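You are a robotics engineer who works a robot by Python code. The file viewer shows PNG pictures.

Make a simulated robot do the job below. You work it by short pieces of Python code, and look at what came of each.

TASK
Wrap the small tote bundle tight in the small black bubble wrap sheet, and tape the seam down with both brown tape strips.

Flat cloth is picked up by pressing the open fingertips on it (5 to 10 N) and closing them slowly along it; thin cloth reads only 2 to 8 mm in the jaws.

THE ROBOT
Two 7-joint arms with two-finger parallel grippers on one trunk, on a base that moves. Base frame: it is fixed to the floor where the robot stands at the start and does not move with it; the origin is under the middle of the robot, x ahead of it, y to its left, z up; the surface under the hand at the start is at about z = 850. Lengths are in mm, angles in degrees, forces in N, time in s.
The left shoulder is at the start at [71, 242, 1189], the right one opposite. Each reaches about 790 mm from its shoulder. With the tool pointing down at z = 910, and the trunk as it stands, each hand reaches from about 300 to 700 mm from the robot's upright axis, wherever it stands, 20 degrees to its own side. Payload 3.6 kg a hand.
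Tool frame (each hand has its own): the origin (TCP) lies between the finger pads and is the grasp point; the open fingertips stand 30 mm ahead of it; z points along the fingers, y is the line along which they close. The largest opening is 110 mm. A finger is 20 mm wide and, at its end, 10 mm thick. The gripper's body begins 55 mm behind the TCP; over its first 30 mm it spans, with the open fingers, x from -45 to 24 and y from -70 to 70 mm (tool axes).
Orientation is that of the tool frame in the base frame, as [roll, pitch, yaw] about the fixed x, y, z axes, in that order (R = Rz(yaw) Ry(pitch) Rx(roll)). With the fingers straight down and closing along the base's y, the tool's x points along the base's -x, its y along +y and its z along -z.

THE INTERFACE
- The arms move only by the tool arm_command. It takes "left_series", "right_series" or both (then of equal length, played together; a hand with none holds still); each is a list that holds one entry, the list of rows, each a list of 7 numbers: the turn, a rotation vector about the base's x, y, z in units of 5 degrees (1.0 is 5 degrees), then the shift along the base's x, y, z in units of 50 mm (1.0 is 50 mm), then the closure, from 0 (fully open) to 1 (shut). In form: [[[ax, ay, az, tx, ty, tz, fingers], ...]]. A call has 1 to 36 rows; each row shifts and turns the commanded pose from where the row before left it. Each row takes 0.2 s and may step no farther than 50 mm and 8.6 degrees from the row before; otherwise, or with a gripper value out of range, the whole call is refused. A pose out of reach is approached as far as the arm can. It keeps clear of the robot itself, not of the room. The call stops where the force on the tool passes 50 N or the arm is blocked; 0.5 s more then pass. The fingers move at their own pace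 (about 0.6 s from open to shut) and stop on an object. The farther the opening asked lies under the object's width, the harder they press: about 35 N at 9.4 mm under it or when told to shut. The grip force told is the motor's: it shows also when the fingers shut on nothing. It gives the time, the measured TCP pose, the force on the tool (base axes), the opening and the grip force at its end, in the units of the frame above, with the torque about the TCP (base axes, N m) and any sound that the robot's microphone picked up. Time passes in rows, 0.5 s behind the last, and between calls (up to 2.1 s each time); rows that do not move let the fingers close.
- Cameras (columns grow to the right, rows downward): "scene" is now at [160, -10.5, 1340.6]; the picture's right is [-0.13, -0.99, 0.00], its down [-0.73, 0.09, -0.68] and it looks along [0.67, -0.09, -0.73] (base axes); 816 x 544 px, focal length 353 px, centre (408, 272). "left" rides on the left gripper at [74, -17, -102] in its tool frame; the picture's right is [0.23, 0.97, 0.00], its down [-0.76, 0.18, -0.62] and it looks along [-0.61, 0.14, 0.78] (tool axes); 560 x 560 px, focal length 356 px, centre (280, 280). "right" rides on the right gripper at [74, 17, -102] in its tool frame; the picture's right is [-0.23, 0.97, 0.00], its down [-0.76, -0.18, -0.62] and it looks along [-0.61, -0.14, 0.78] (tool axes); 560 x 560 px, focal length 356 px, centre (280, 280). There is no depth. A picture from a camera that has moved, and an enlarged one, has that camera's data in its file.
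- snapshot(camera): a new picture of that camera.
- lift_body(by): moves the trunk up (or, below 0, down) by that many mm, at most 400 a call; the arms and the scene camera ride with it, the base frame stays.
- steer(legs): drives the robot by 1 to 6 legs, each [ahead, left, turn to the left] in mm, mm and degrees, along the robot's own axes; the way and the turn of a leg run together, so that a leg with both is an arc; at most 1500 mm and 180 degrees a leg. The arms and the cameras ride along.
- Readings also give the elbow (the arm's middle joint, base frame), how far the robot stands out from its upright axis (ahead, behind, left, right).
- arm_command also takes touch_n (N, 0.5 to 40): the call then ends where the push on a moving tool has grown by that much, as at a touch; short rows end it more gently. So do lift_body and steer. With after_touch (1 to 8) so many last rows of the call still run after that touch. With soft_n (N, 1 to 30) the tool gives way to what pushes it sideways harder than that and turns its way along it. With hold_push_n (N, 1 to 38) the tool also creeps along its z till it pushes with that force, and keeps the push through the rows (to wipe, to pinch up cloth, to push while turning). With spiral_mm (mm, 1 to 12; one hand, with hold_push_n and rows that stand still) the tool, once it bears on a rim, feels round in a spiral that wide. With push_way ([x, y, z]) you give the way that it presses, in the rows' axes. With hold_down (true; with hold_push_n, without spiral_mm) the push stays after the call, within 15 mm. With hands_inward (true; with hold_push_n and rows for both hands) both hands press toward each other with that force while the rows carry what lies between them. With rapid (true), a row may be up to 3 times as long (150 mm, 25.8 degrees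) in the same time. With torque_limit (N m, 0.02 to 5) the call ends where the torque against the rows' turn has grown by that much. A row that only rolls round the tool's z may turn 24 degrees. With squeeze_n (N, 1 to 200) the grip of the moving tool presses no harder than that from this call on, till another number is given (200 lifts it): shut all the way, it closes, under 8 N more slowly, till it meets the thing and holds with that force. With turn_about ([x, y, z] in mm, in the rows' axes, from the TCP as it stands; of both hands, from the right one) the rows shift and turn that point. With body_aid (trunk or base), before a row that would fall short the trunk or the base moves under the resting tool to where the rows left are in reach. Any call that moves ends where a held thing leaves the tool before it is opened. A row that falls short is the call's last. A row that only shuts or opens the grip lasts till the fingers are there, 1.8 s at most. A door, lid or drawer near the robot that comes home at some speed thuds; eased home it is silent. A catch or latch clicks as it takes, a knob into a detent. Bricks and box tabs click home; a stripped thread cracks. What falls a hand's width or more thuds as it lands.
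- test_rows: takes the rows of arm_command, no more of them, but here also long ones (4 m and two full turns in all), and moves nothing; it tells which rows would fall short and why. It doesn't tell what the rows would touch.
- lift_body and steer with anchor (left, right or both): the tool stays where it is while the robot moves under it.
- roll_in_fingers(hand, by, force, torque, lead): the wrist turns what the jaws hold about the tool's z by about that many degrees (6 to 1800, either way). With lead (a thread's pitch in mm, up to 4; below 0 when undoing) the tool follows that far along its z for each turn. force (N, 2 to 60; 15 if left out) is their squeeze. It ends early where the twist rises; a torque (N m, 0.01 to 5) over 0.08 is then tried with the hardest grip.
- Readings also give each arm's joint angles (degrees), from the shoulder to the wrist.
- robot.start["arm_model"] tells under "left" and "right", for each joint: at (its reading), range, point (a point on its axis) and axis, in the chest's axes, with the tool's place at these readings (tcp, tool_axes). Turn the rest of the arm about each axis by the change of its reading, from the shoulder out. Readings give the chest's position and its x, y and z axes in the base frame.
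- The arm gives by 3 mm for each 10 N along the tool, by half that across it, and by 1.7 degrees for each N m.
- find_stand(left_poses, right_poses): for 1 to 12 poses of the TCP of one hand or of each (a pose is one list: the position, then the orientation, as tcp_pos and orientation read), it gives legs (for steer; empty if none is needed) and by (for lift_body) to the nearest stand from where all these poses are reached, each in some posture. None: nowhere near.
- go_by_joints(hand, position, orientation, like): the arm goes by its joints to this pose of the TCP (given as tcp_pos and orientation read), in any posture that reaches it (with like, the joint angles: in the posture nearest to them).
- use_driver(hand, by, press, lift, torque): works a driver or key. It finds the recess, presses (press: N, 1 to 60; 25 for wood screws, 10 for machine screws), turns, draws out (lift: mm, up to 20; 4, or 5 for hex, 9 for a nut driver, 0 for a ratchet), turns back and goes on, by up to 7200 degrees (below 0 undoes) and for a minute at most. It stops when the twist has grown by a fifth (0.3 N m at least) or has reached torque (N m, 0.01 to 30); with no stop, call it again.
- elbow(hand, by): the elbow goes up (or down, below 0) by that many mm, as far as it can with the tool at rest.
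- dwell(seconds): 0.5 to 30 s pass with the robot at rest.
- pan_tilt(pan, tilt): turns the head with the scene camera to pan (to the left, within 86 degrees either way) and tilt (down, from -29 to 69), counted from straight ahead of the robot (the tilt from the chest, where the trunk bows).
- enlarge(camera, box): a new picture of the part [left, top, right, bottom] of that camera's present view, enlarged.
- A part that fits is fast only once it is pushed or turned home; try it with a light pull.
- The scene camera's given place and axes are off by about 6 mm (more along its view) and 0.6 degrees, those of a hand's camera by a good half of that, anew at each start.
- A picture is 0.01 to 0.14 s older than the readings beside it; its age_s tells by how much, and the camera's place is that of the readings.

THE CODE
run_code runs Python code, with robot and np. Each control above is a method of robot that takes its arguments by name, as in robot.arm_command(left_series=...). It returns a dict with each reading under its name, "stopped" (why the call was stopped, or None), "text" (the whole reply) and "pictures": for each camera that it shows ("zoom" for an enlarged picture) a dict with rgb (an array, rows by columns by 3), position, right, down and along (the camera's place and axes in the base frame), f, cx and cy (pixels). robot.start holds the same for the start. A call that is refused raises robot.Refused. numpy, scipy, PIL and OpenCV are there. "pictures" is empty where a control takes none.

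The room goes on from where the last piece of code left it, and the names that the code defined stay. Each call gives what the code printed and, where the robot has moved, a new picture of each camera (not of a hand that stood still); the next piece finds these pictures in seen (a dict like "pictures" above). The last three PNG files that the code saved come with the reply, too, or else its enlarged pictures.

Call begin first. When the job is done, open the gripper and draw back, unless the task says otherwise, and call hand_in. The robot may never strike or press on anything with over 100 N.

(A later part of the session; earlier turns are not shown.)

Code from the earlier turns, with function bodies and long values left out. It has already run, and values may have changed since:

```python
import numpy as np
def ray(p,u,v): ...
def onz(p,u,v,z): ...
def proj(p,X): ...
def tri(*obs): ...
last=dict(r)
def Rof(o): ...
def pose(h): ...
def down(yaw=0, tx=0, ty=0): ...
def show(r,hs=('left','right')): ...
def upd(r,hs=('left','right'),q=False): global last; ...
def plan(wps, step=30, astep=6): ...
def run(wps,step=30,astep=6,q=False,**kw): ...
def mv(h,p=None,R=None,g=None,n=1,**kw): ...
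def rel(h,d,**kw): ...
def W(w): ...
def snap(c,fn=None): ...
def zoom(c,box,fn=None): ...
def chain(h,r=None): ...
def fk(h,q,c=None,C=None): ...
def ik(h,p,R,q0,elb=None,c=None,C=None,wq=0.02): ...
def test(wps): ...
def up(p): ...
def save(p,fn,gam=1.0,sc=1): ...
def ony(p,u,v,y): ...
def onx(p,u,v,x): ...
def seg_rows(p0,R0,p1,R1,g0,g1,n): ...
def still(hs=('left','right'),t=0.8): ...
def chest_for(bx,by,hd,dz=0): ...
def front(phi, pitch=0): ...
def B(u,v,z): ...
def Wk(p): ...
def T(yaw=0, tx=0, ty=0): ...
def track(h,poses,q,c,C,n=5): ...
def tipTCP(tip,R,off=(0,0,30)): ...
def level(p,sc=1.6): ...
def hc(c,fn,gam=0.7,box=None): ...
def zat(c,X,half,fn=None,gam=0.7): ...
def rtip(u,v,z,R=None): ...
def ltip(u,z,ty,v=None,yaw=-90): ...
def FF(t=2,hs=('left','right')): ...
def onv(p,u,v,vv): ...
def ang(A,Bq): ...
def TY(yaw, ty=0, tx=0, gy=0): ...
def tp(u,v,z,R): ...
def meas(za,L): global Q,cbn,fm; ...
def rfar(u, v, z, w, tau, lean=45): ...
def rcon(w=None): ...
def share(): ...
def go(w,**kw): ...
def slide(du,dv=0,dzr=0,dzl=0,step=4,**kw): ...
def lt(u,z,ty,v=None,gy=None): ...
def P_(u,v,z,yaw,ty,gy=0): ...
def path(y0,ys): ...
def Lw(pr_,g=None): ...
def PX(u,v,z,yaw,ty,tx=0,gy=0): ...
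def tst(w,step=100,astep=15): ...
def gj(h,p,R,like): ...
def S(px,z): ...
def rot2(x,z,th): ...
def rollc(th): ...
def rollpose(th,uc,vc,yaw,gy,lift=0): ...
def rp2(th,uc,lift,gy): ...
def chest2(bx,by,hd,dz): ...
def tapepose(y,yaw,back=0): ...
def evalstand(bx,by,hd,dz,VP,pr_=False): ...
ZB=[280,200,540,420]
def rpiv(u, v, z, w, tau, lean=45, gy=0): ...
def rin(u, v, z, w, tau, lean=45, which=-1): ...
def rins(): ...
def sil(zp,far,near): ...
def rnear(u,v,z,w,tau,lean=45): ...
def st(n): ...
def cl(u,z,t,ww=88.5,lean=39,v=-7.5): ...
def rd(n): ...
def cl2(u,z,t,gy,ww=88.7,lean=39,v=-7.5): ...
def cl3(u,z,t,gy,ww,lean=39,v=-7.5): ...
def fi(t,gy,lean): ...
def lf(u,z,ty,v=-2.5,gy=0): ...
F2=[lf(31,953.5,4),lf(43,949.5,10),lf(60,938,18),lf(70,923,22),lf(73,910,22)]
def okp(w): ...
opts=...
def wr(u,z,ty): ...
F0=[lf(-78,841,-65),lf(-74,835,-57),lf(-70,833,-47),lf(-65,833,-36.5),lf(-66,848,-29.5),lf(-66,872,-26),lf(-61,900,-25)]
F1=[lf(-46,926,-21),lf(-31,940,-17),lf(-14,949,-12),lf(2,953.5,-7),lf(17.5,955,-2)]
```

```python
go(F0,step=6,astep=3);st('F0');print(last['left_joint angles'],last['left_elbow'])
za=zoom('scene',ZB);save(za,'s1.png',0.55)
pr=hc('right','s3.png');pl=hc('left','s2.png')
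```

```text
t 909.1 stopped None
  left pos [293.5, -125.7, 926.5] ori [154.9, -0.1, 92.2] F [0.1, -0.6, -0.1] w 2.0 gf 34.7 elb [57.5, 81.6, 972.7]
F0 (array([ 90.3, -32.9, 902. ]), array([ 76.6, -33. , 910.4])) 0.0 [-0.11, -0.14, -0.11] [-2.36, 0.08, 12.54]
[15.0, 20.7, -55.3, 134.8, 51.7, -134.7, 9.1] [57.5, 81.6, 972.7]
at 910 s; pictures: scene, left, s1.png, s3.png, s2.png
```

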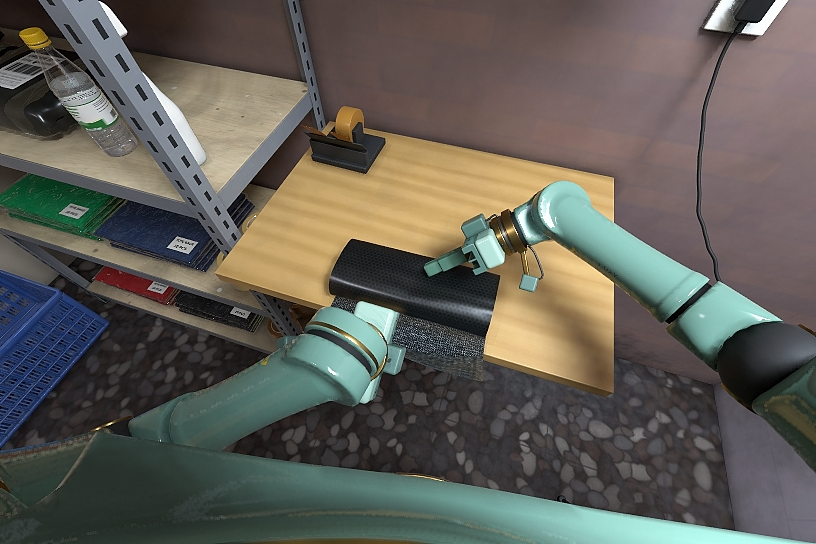

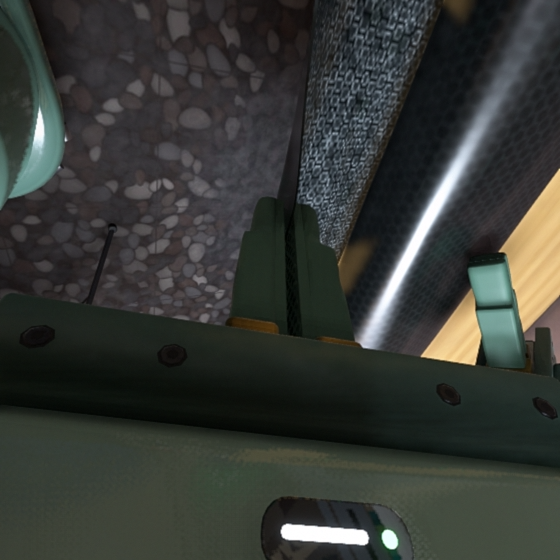

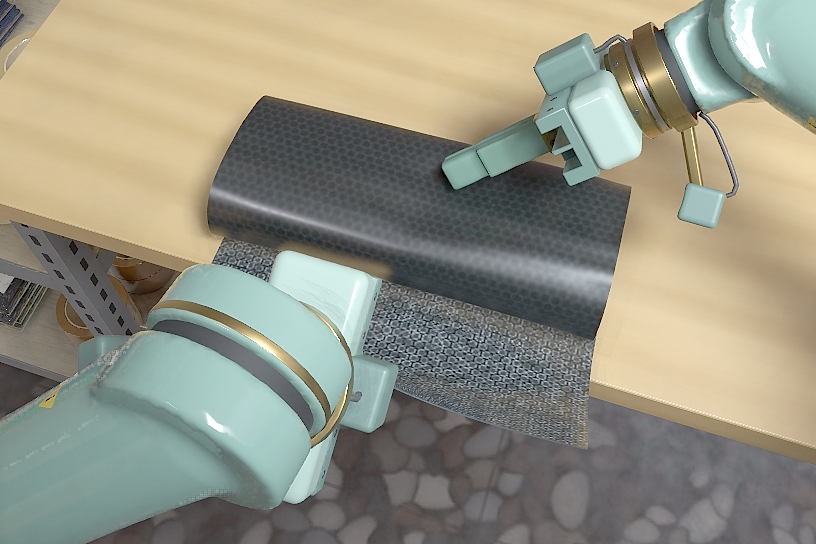

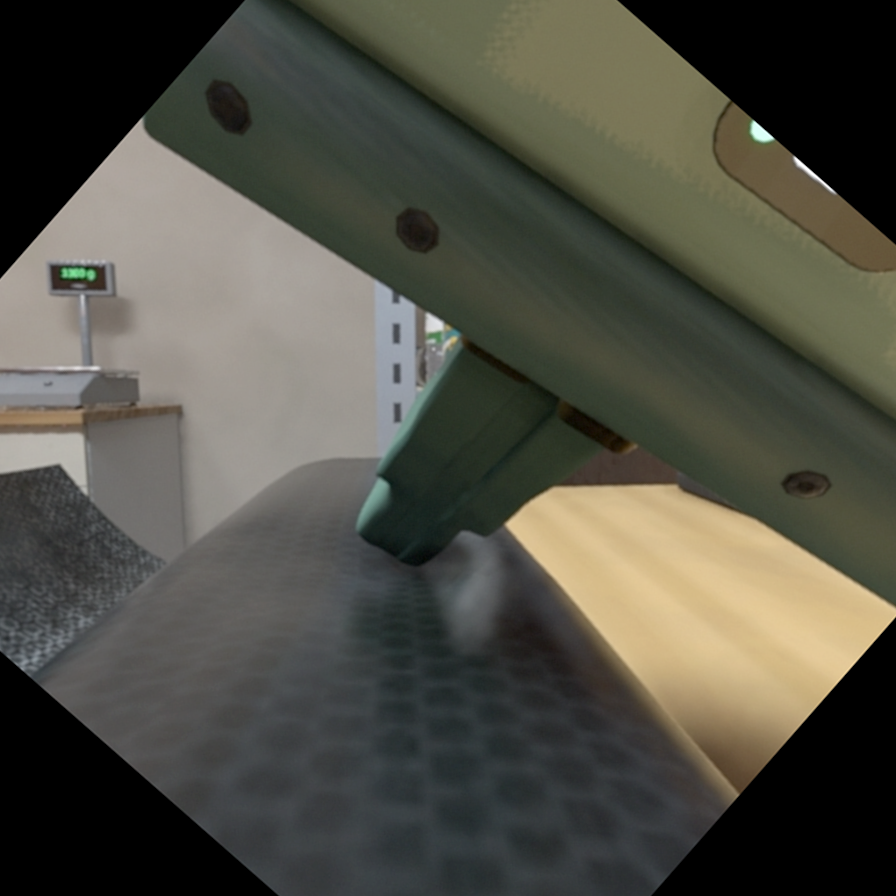

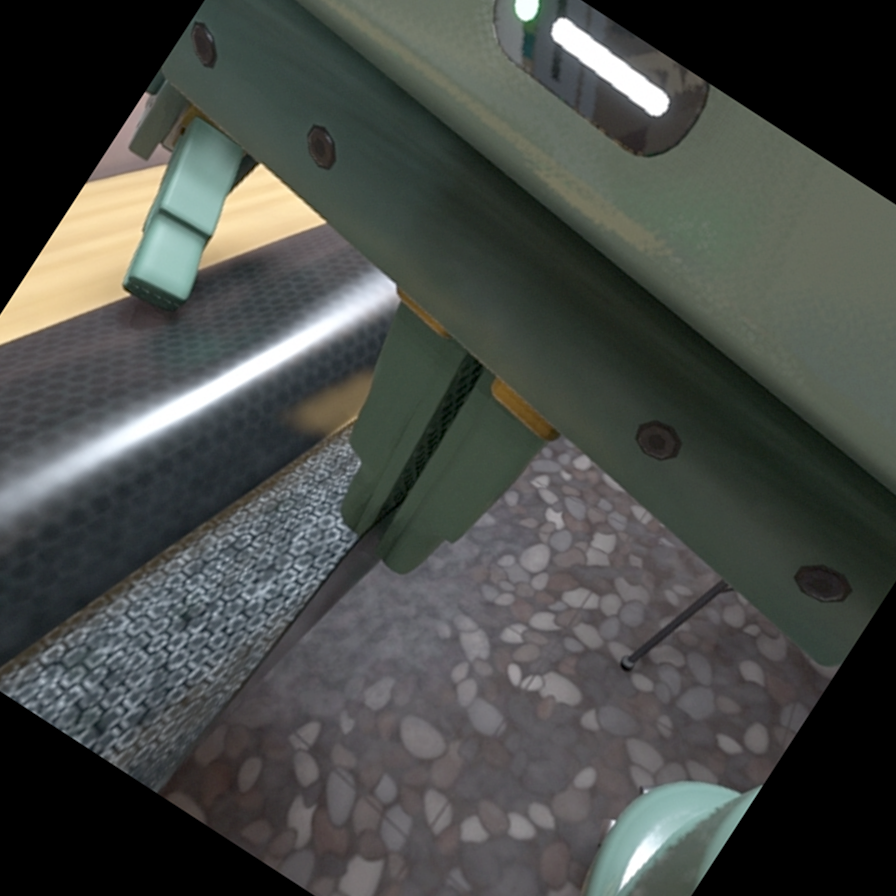

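```python
go(F1[:2],step=8,astep=3,q=True)
r=robot.elbow(hand='left',by=110);upd(r,('left',));print(last['left_joint angles'])
go(F1[2:],step=8,astep=3,q=True);st('F1');print(last['left_joint angles'],last['left_elbow'])
za=zoom('scene',ZB);save(za,'s1.png',0.55)
pr=hc('right','s3.png');pl=hc('left','s2.png')
```

```text
t 912.7 stopped None
  left pos [325.8, -123.1, 968.6] ori [163.2, -0.1, 92.5] F [0.8, 1.0, -0.8] w 2.0 gf 34.7 elb [214.1, 156.1, 1108.0]
[60.8, 29.2, -82.2, 130.3, 87.3, -124.1, 36.4]
F1 (array([ 90.9, -32.8, 902. ]), array([ 77.2, -32.8, 910.4])) 0.0 [0.06, 0.41, -0.51] [-1.64, 0.37, 12.89]
[68.3, 23.8, -76.8, 109.9, 108.1, -122.2, 23.5] [245.5, 135.6, 1138.4]
at 915 s; pictures: scene, left, s1.png, s3.png, s2.png
```

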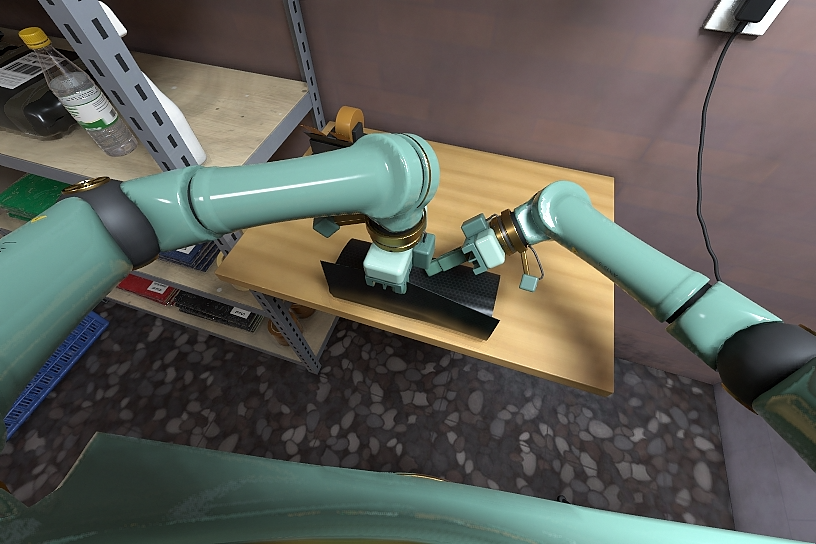

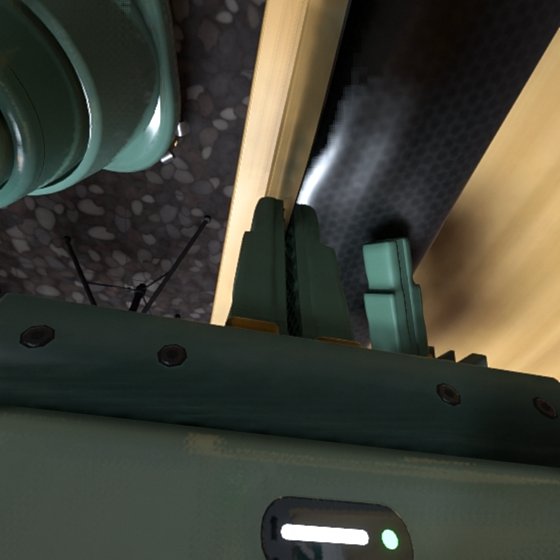

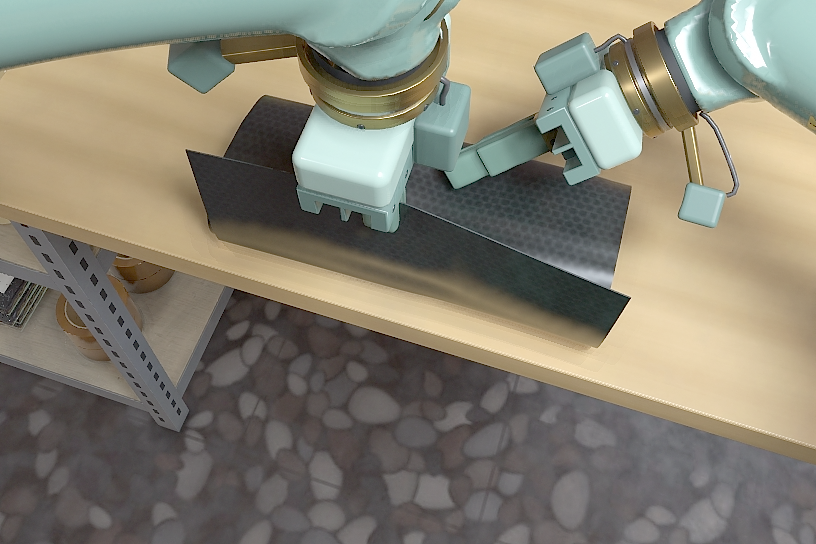

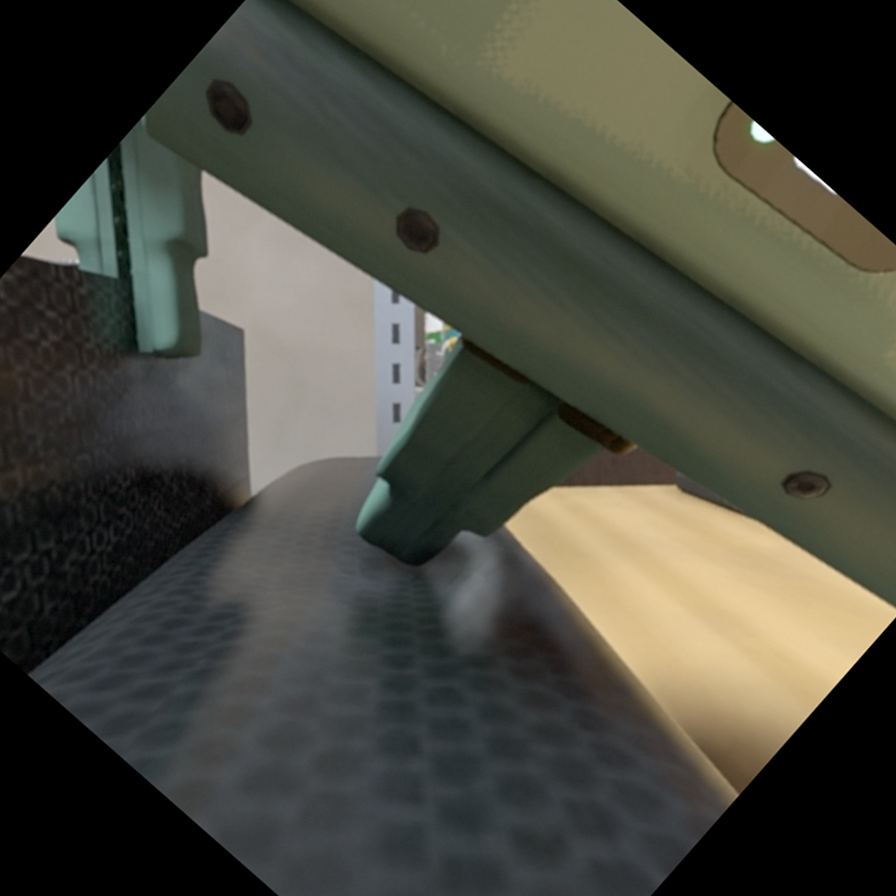

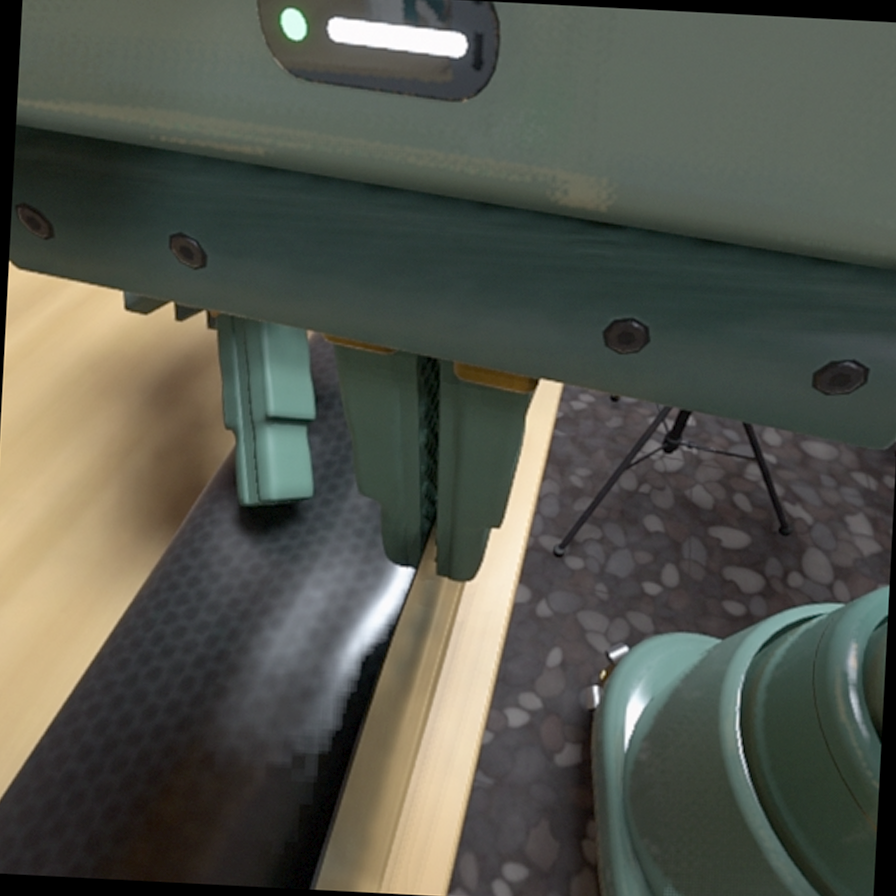

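```python
def lt_():
    p,R=pose('left');return Wk(p+R.apply([0,0,30]))
def sl(n): upd(robot.dwell(seconds=0.8),q=True);print(n,lt_(),last['left_mean force'],last['right_mean force'],rcon()[0])
for w in [lf(31,954,4,v=-2),lf(44,950,10,v=-1.8),lf(54,943.5,15,v=-1.6),lf(62,936,19,v=-1.5)]:
    go([w],step=4,astep=3,q=True);sl('')
    if np.linalg.norm(last['left_mean force'])>3.5: break
za=zoom('scene',ZB);save(za,'s1.png',0.55)
pr=hc('right','s3.png');pl=hc('left','s2.png')
```

```text
[ 31.8  -0.2 954.1] [-0.16, -0.08, -0.14] [-1.45, 0.38, 12.67] [ 90.8 -32.8 902. ]
 [ 43.2  -2.4 949.3] [-0.03, 0.38, -0.45] [-1.47, 0.2, 12.73] [ 90.8 -32.8 902. ]
 [ 52.2  -2.  945.1] [0.13, -0.25, -0.1] [-1.77, -0.09, 12.63] [ 90.8 -32.8 902. ]
 [ 64.1  -1.8 936. ] [-0.2, -0.16, -0.33] [-1.58, 0.27, 12.79] [ 90.8 -32.8 902. ]
at 923 s; pictures: scene, left, s1.png, s3.png, s2.png
```

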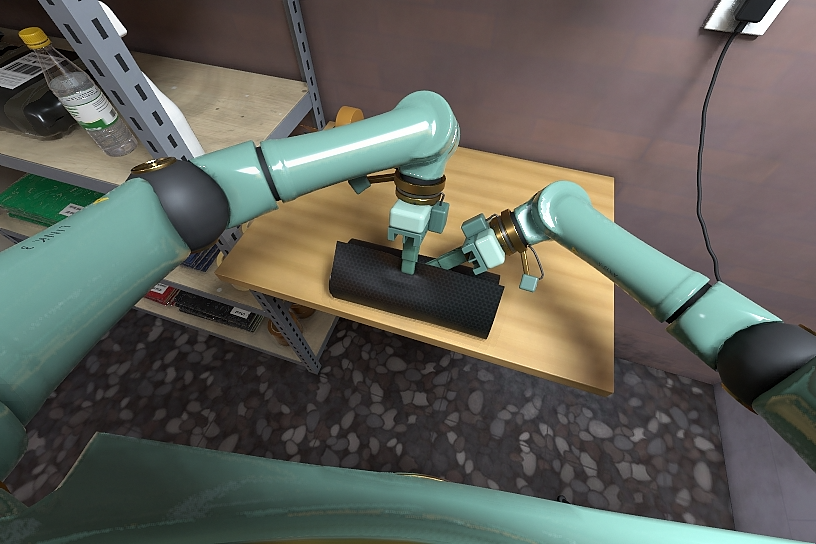

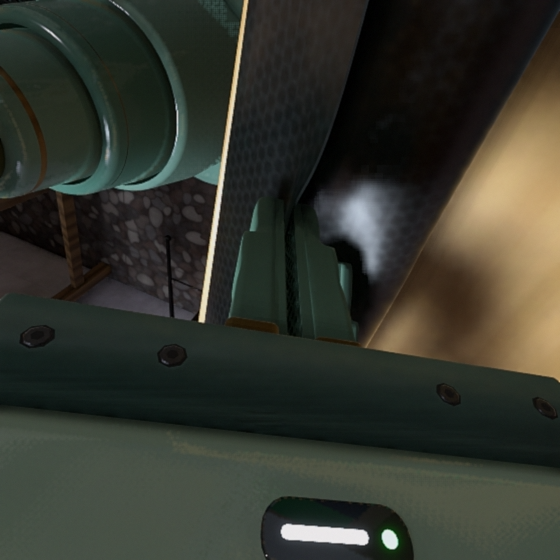

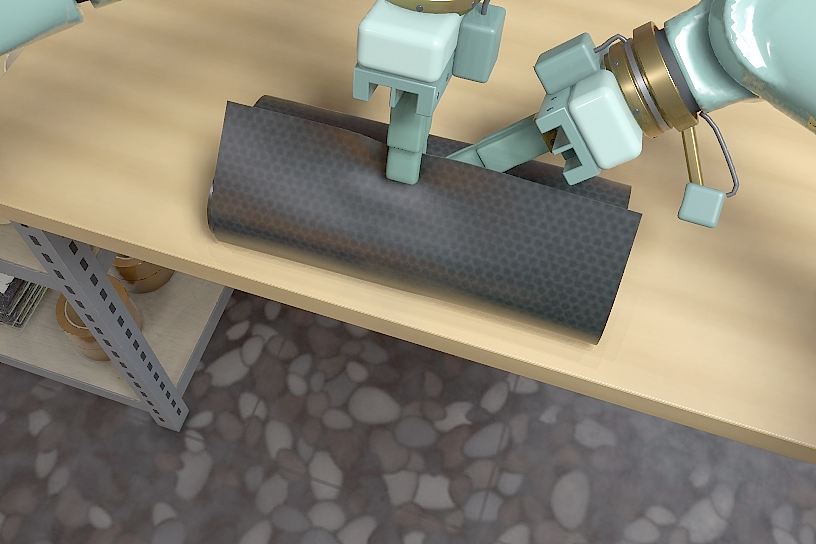

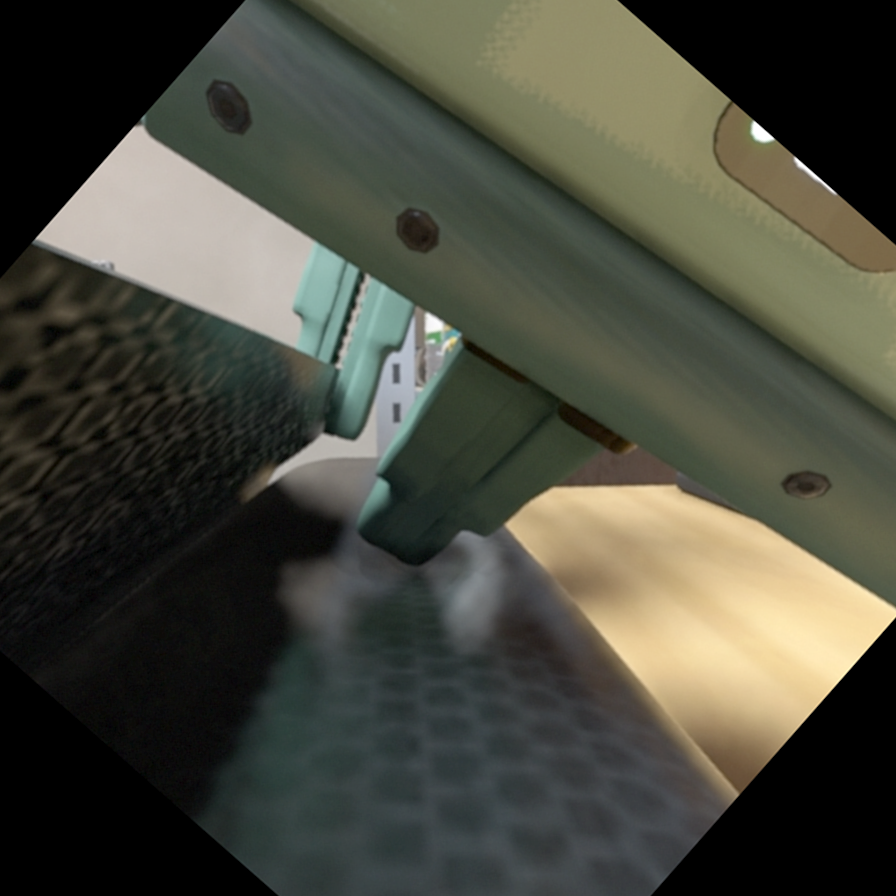

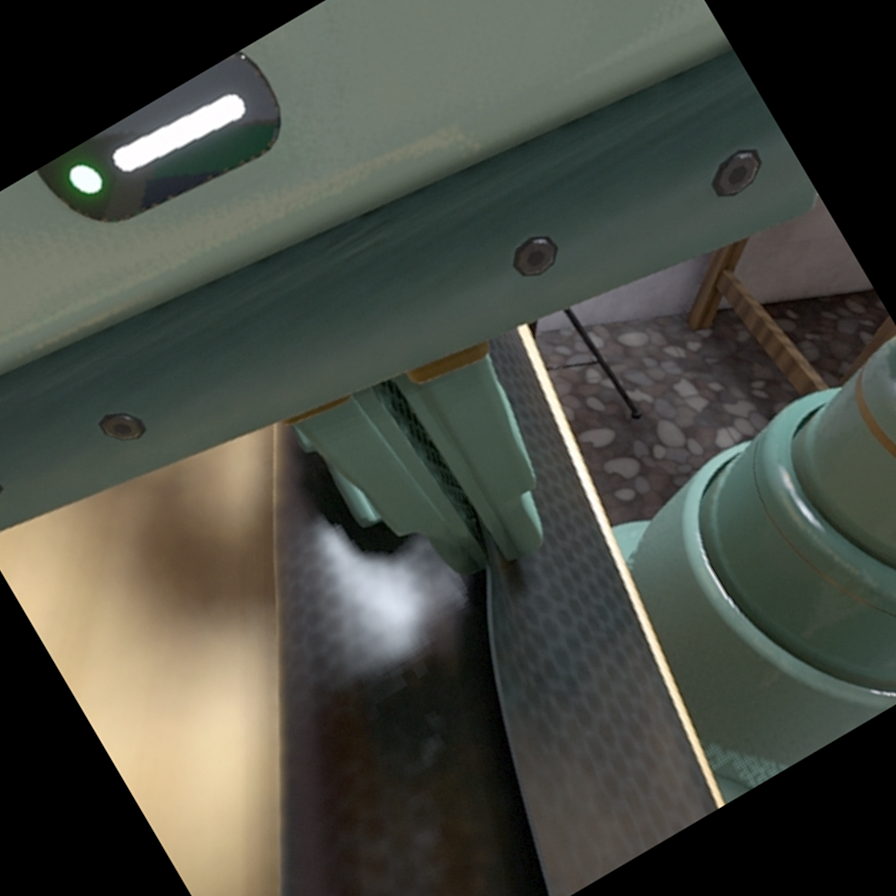

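```python
for u,z in [(69,934),(73,932),(76,930),(79,928),(81.5,927)]:
    go([lf(u,z,21,v=-1.5)],step=2,astep=3,q=True);sl('')
    if np.linalg.norm(last['left_mean force'])>2.3: break
za=zoom('scene',ZB);save(za,'s1.png',0.55)
pr=hc('right','s3.png');pl=hc('left','s2.png')
```

```text
[ 67.7   0.7 933.6] [-1.16, -0.43, -1.0] [-0.98, 0.42, 12.76] [ 90.4 -32.8 903. ]
 [ 73.9  -2.5 931.3] [-3.2, 0.41, -1.45] [2.16, 0.32, 12.24] [ 91.9 -31.9 903.2]
at 927 s; pictures: scene, left, s1.png, s3.png, s2.png
```

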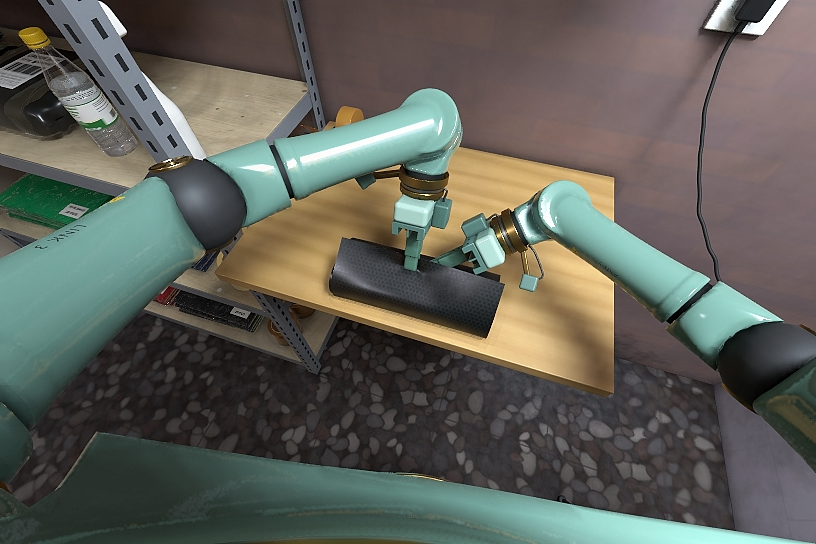

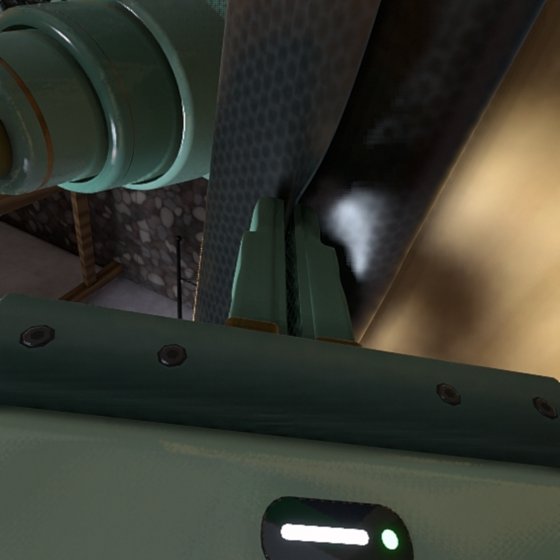

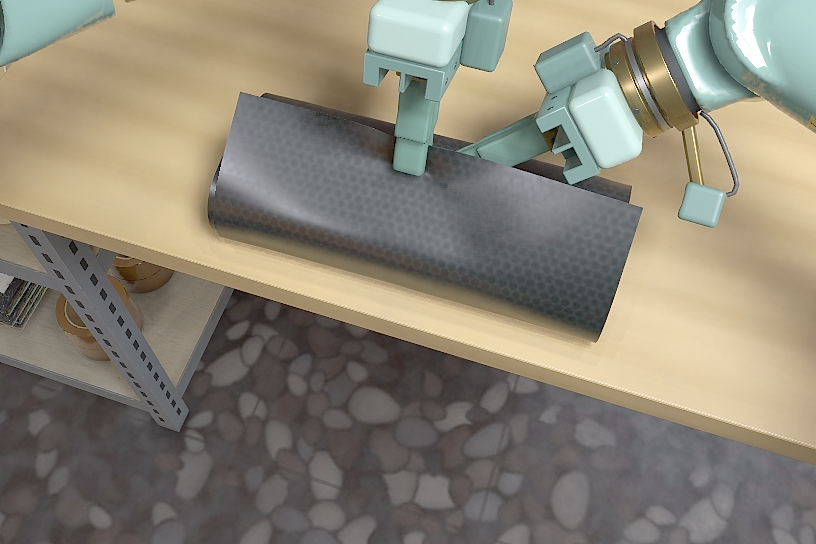

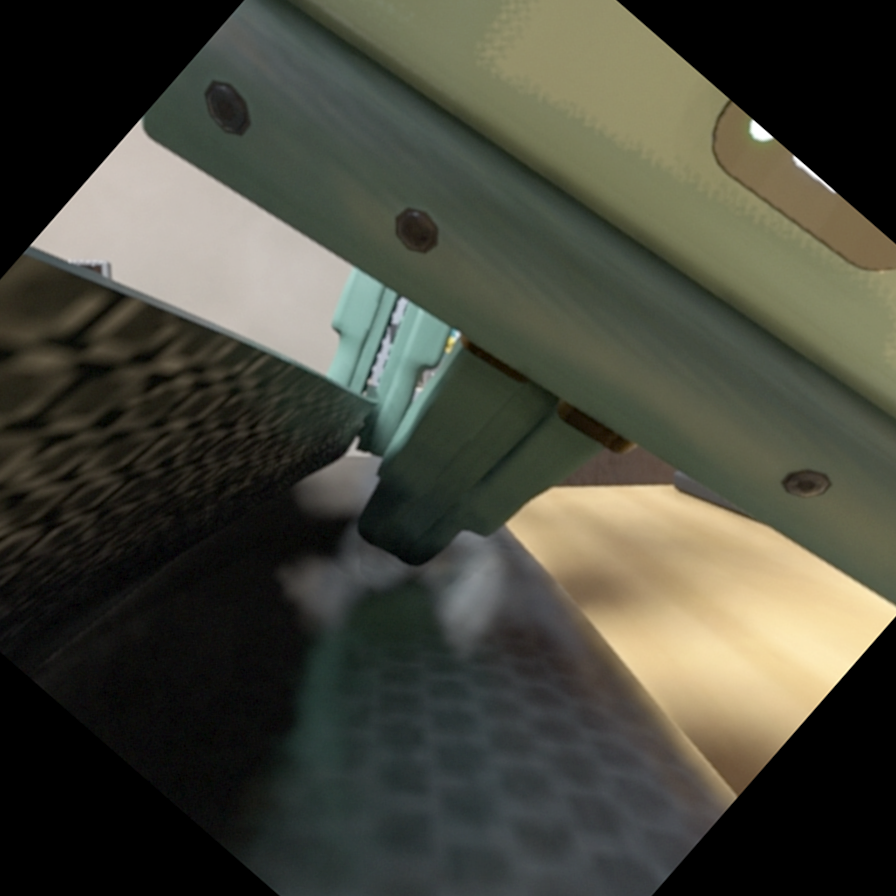

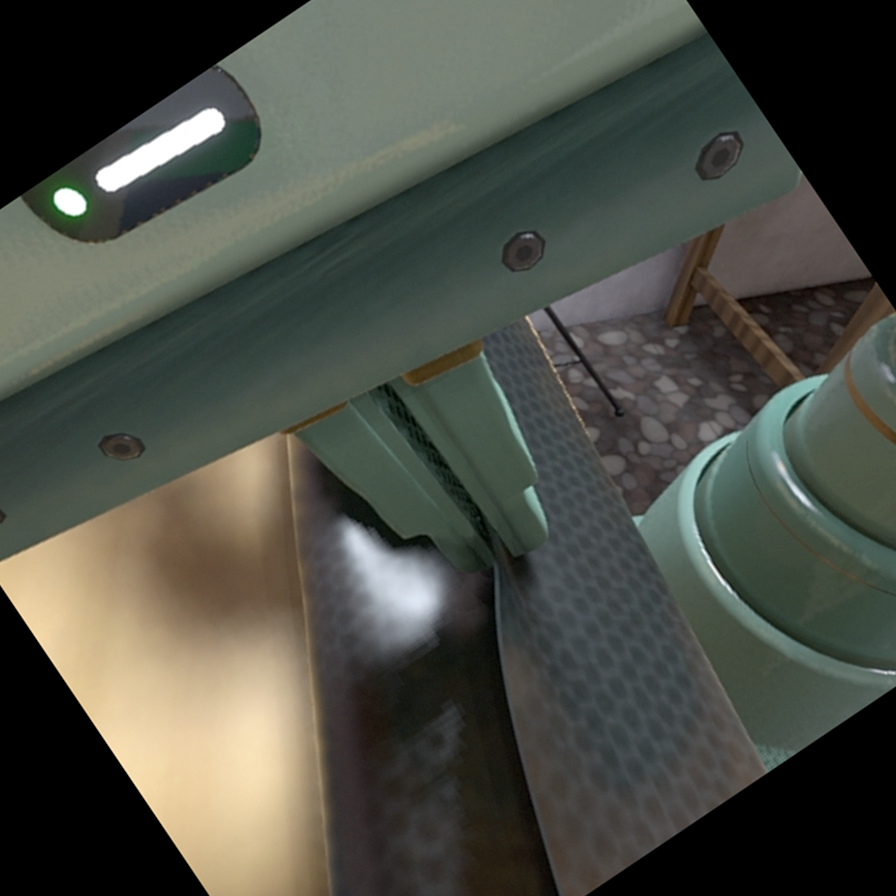

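```python
for u,z,t in [(76.5,925,23),(78.5,919,25),(80,913.5,26)]:
    go([lf(u,z,t,v=-1.0)],step=2,astep=2,q=True);sl('')
    if np.linalg.norm(last['left_mean force'])>6: break
za=zoom('scene',ZB);save(za,'s1.png',0.55)
pr=hc('right','s3.png');pl=hc('left','s2.png')
```

```text
[ 75.6  -1.4 924.3] [-2.57, -0.13, -0.96] [1.8, 0.59, 12.24] [ 91.7 -31.9 903.2]
 [ 79.6  -1.  918.4] [-4.13, -0.12, -0.71] [3.09, 0.75, 11.86] [ 92.2 -31.8 903.2]
 [ 80.   -3.3 915.1] [-3.42, -0.27, -0.03] [2.79, 0.76, 11.85] [ 92.  -31.9 903.2]
at 933 s; pictures: scene, left, s1.png, s3.png, s2.png
```

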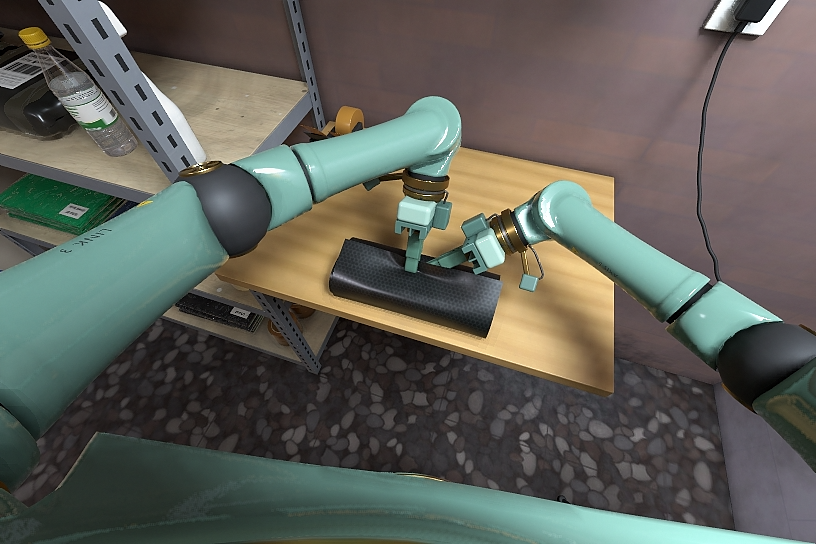

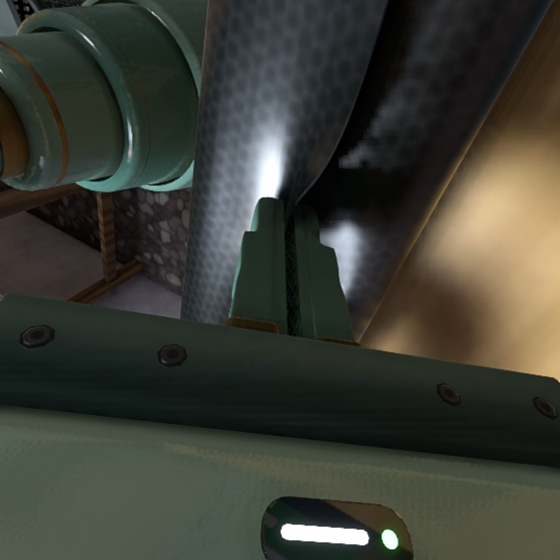

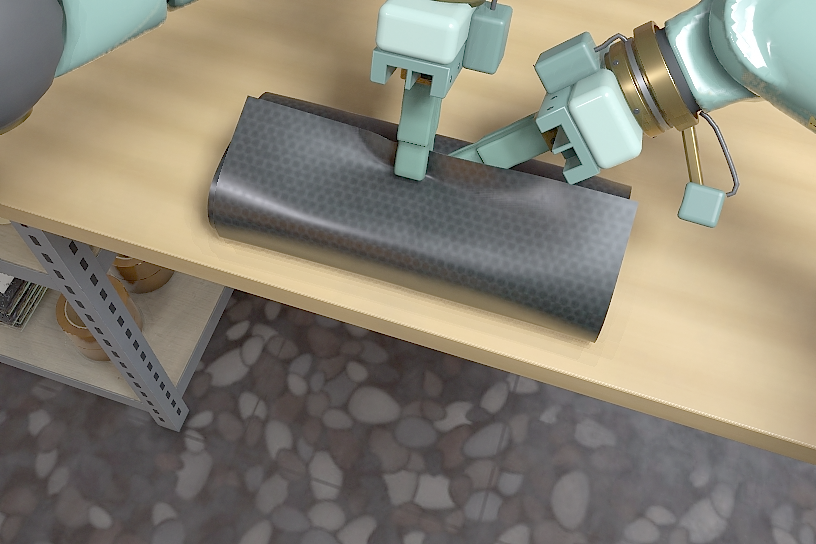

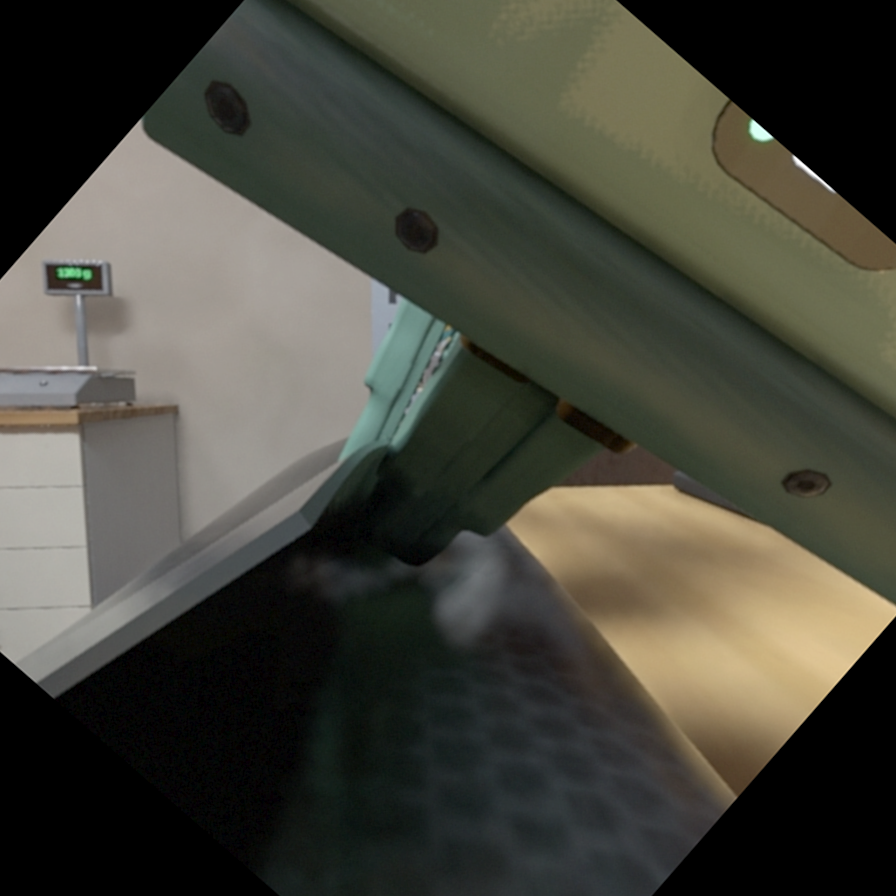

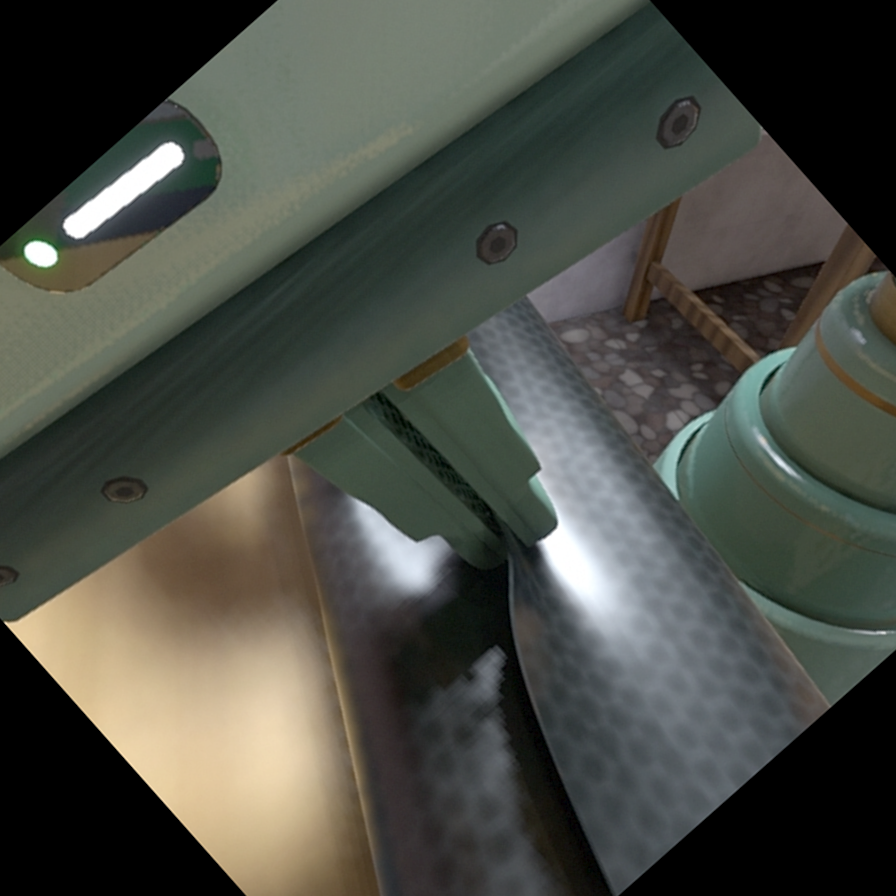

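```python
import dis, io, contextlib
def src(f):
    s=io.StringIO()
    with contextlib.redirect_stdout(s): dis.dis(f)
    return s.getvalue()
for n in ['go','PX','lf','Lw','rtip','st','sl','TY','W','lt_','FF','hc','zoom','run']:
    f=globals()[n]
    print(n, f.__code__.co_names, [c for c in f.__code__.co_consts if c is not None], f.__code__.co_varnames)
z=zoom('scene',ZB,'a.png')
hc('left','b.png'); hc('right','c.png')
print(lt_())
```

```text
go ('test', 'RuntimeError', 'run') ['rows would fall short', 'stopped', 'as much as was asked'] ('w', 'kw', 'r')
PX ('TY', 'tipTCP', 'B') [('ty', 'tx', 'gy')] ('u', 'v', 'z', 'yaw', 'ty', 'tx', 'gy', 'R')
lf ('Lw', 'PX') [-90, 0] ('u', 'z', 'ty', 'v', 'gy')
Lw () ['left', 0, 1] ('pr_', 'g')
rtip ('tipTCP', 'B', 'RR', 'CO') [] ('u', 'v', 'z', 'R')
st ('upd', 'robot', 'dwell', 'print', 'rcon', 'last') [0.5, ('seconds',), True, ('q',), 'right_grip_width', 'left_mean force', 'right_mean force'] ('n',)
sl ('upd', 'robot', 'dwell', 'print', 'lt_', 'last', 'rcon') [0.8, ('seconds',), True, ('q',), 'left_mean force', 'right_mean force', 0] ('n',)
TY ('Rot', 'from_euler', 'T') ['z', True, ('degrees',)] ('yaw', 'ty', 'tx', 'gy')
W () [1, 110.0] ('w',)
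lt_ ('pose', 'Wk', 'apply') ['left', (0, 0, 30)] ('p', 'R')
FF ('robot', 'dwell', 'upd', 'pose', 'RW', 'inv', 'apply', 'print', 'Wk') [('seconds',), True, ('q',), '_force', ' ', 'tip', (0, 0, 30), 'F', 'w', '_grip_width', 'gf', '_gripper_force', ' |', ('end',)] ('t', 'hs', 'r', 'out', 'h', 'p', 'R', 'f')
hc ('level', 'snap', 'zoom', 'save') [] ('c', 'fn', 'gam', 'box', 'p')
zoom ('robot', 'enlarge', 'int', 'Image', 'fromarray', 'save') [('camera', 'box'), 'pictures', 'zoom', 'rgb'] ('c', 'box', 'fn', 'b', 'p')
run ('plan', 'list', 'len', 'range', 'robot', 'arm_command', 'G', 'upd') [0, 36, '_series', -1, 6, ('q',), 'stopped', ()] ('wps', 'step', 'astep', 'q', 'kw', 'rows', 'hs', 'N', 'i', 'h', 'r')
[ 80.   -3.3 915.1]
at 933 s; pictures: a.png, b.png, c.png
```

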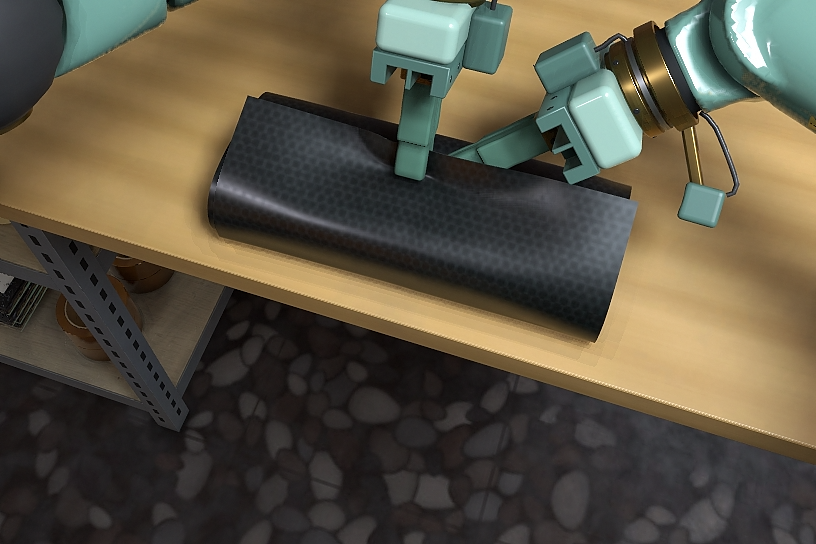

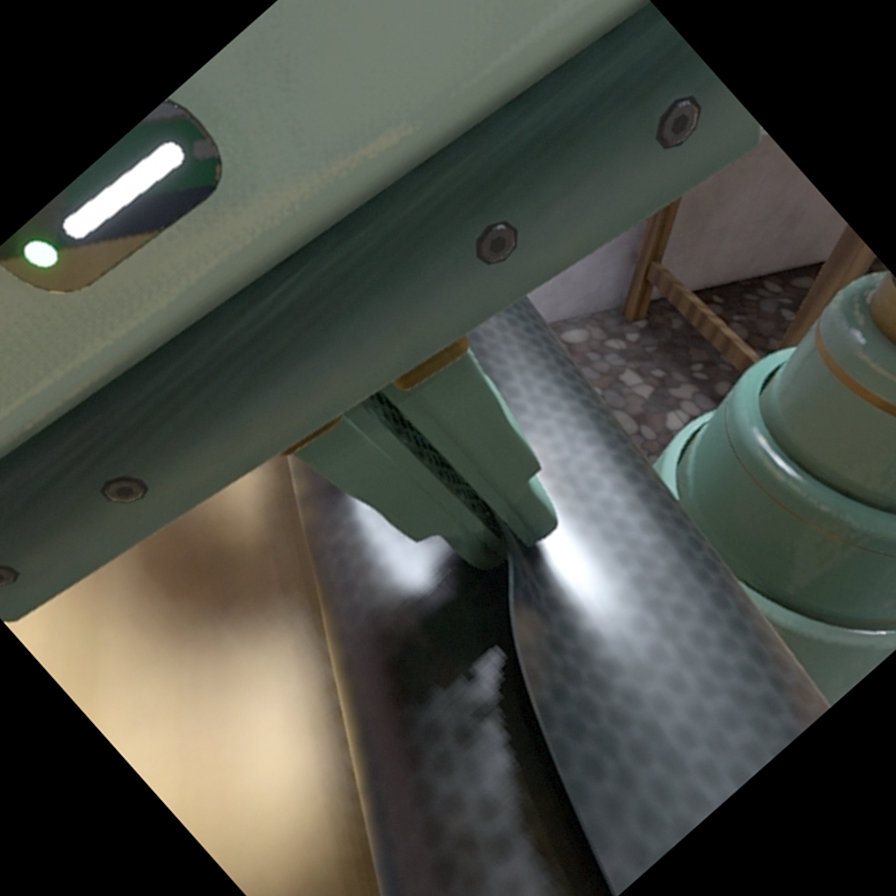

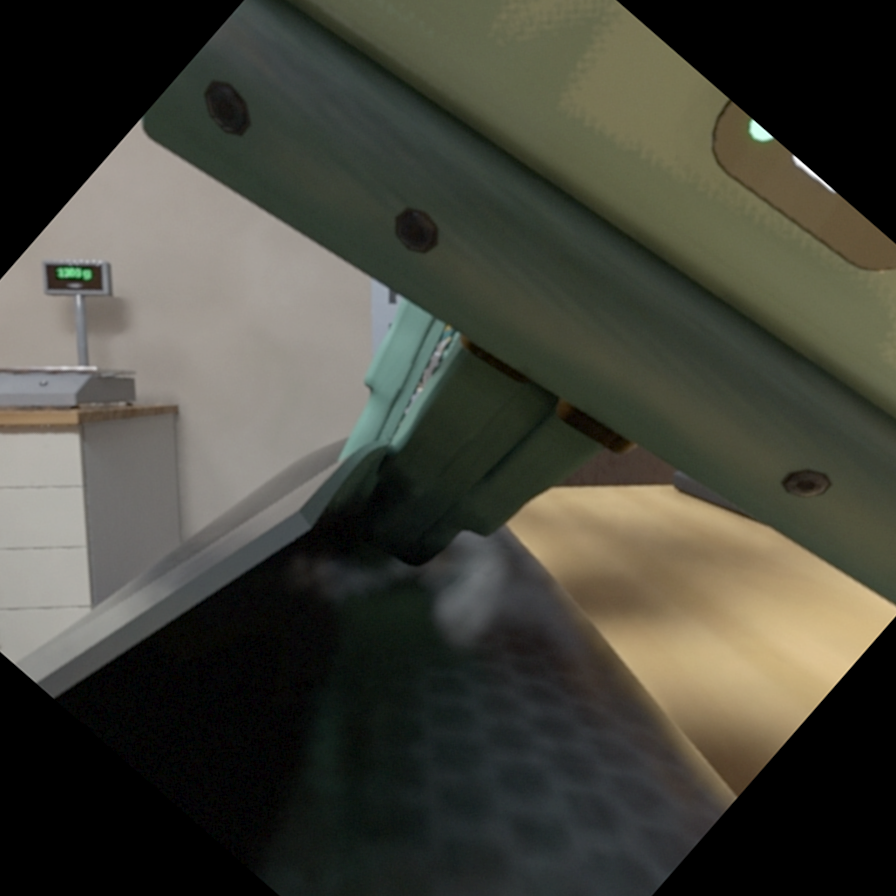

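```python
r=go([lf(81.5,905,26,v=-2)],step=2,touch_n=4,q=True)
print(r['stopped'])
sl(1)
z=zoom('scene',ZB,'a.png')
hc('left','b.png'); hc('right','c.png')
```

```text
t 934.5 stopped stopped in row 6 (left hand): the force on the tool changed by as much as was asked; the commanded pose now lies on the row's line, as far along as the tool got
  left pos [459.5, -117.5, 935.7] ori [-153.9, 0.0, 92.6] F [-3.0, 0.3, 1.0] w 2.0 gf 35.0 elb [297.1, 31.8, 1145.6]
stopped in row 6 (left hand): the force on the tool changed by as much as was asked; the commanded pose now lies on the row's line, as far along as the tool got
1 [ 79.8  -1.2 908.9] [-3.1, -0.73, 1.4] [2.19, 0.78, 11.89] [ 91.6 -32.  903.1]
at 935 s; pictures: scene, left, a.png, b.png, c.png
```

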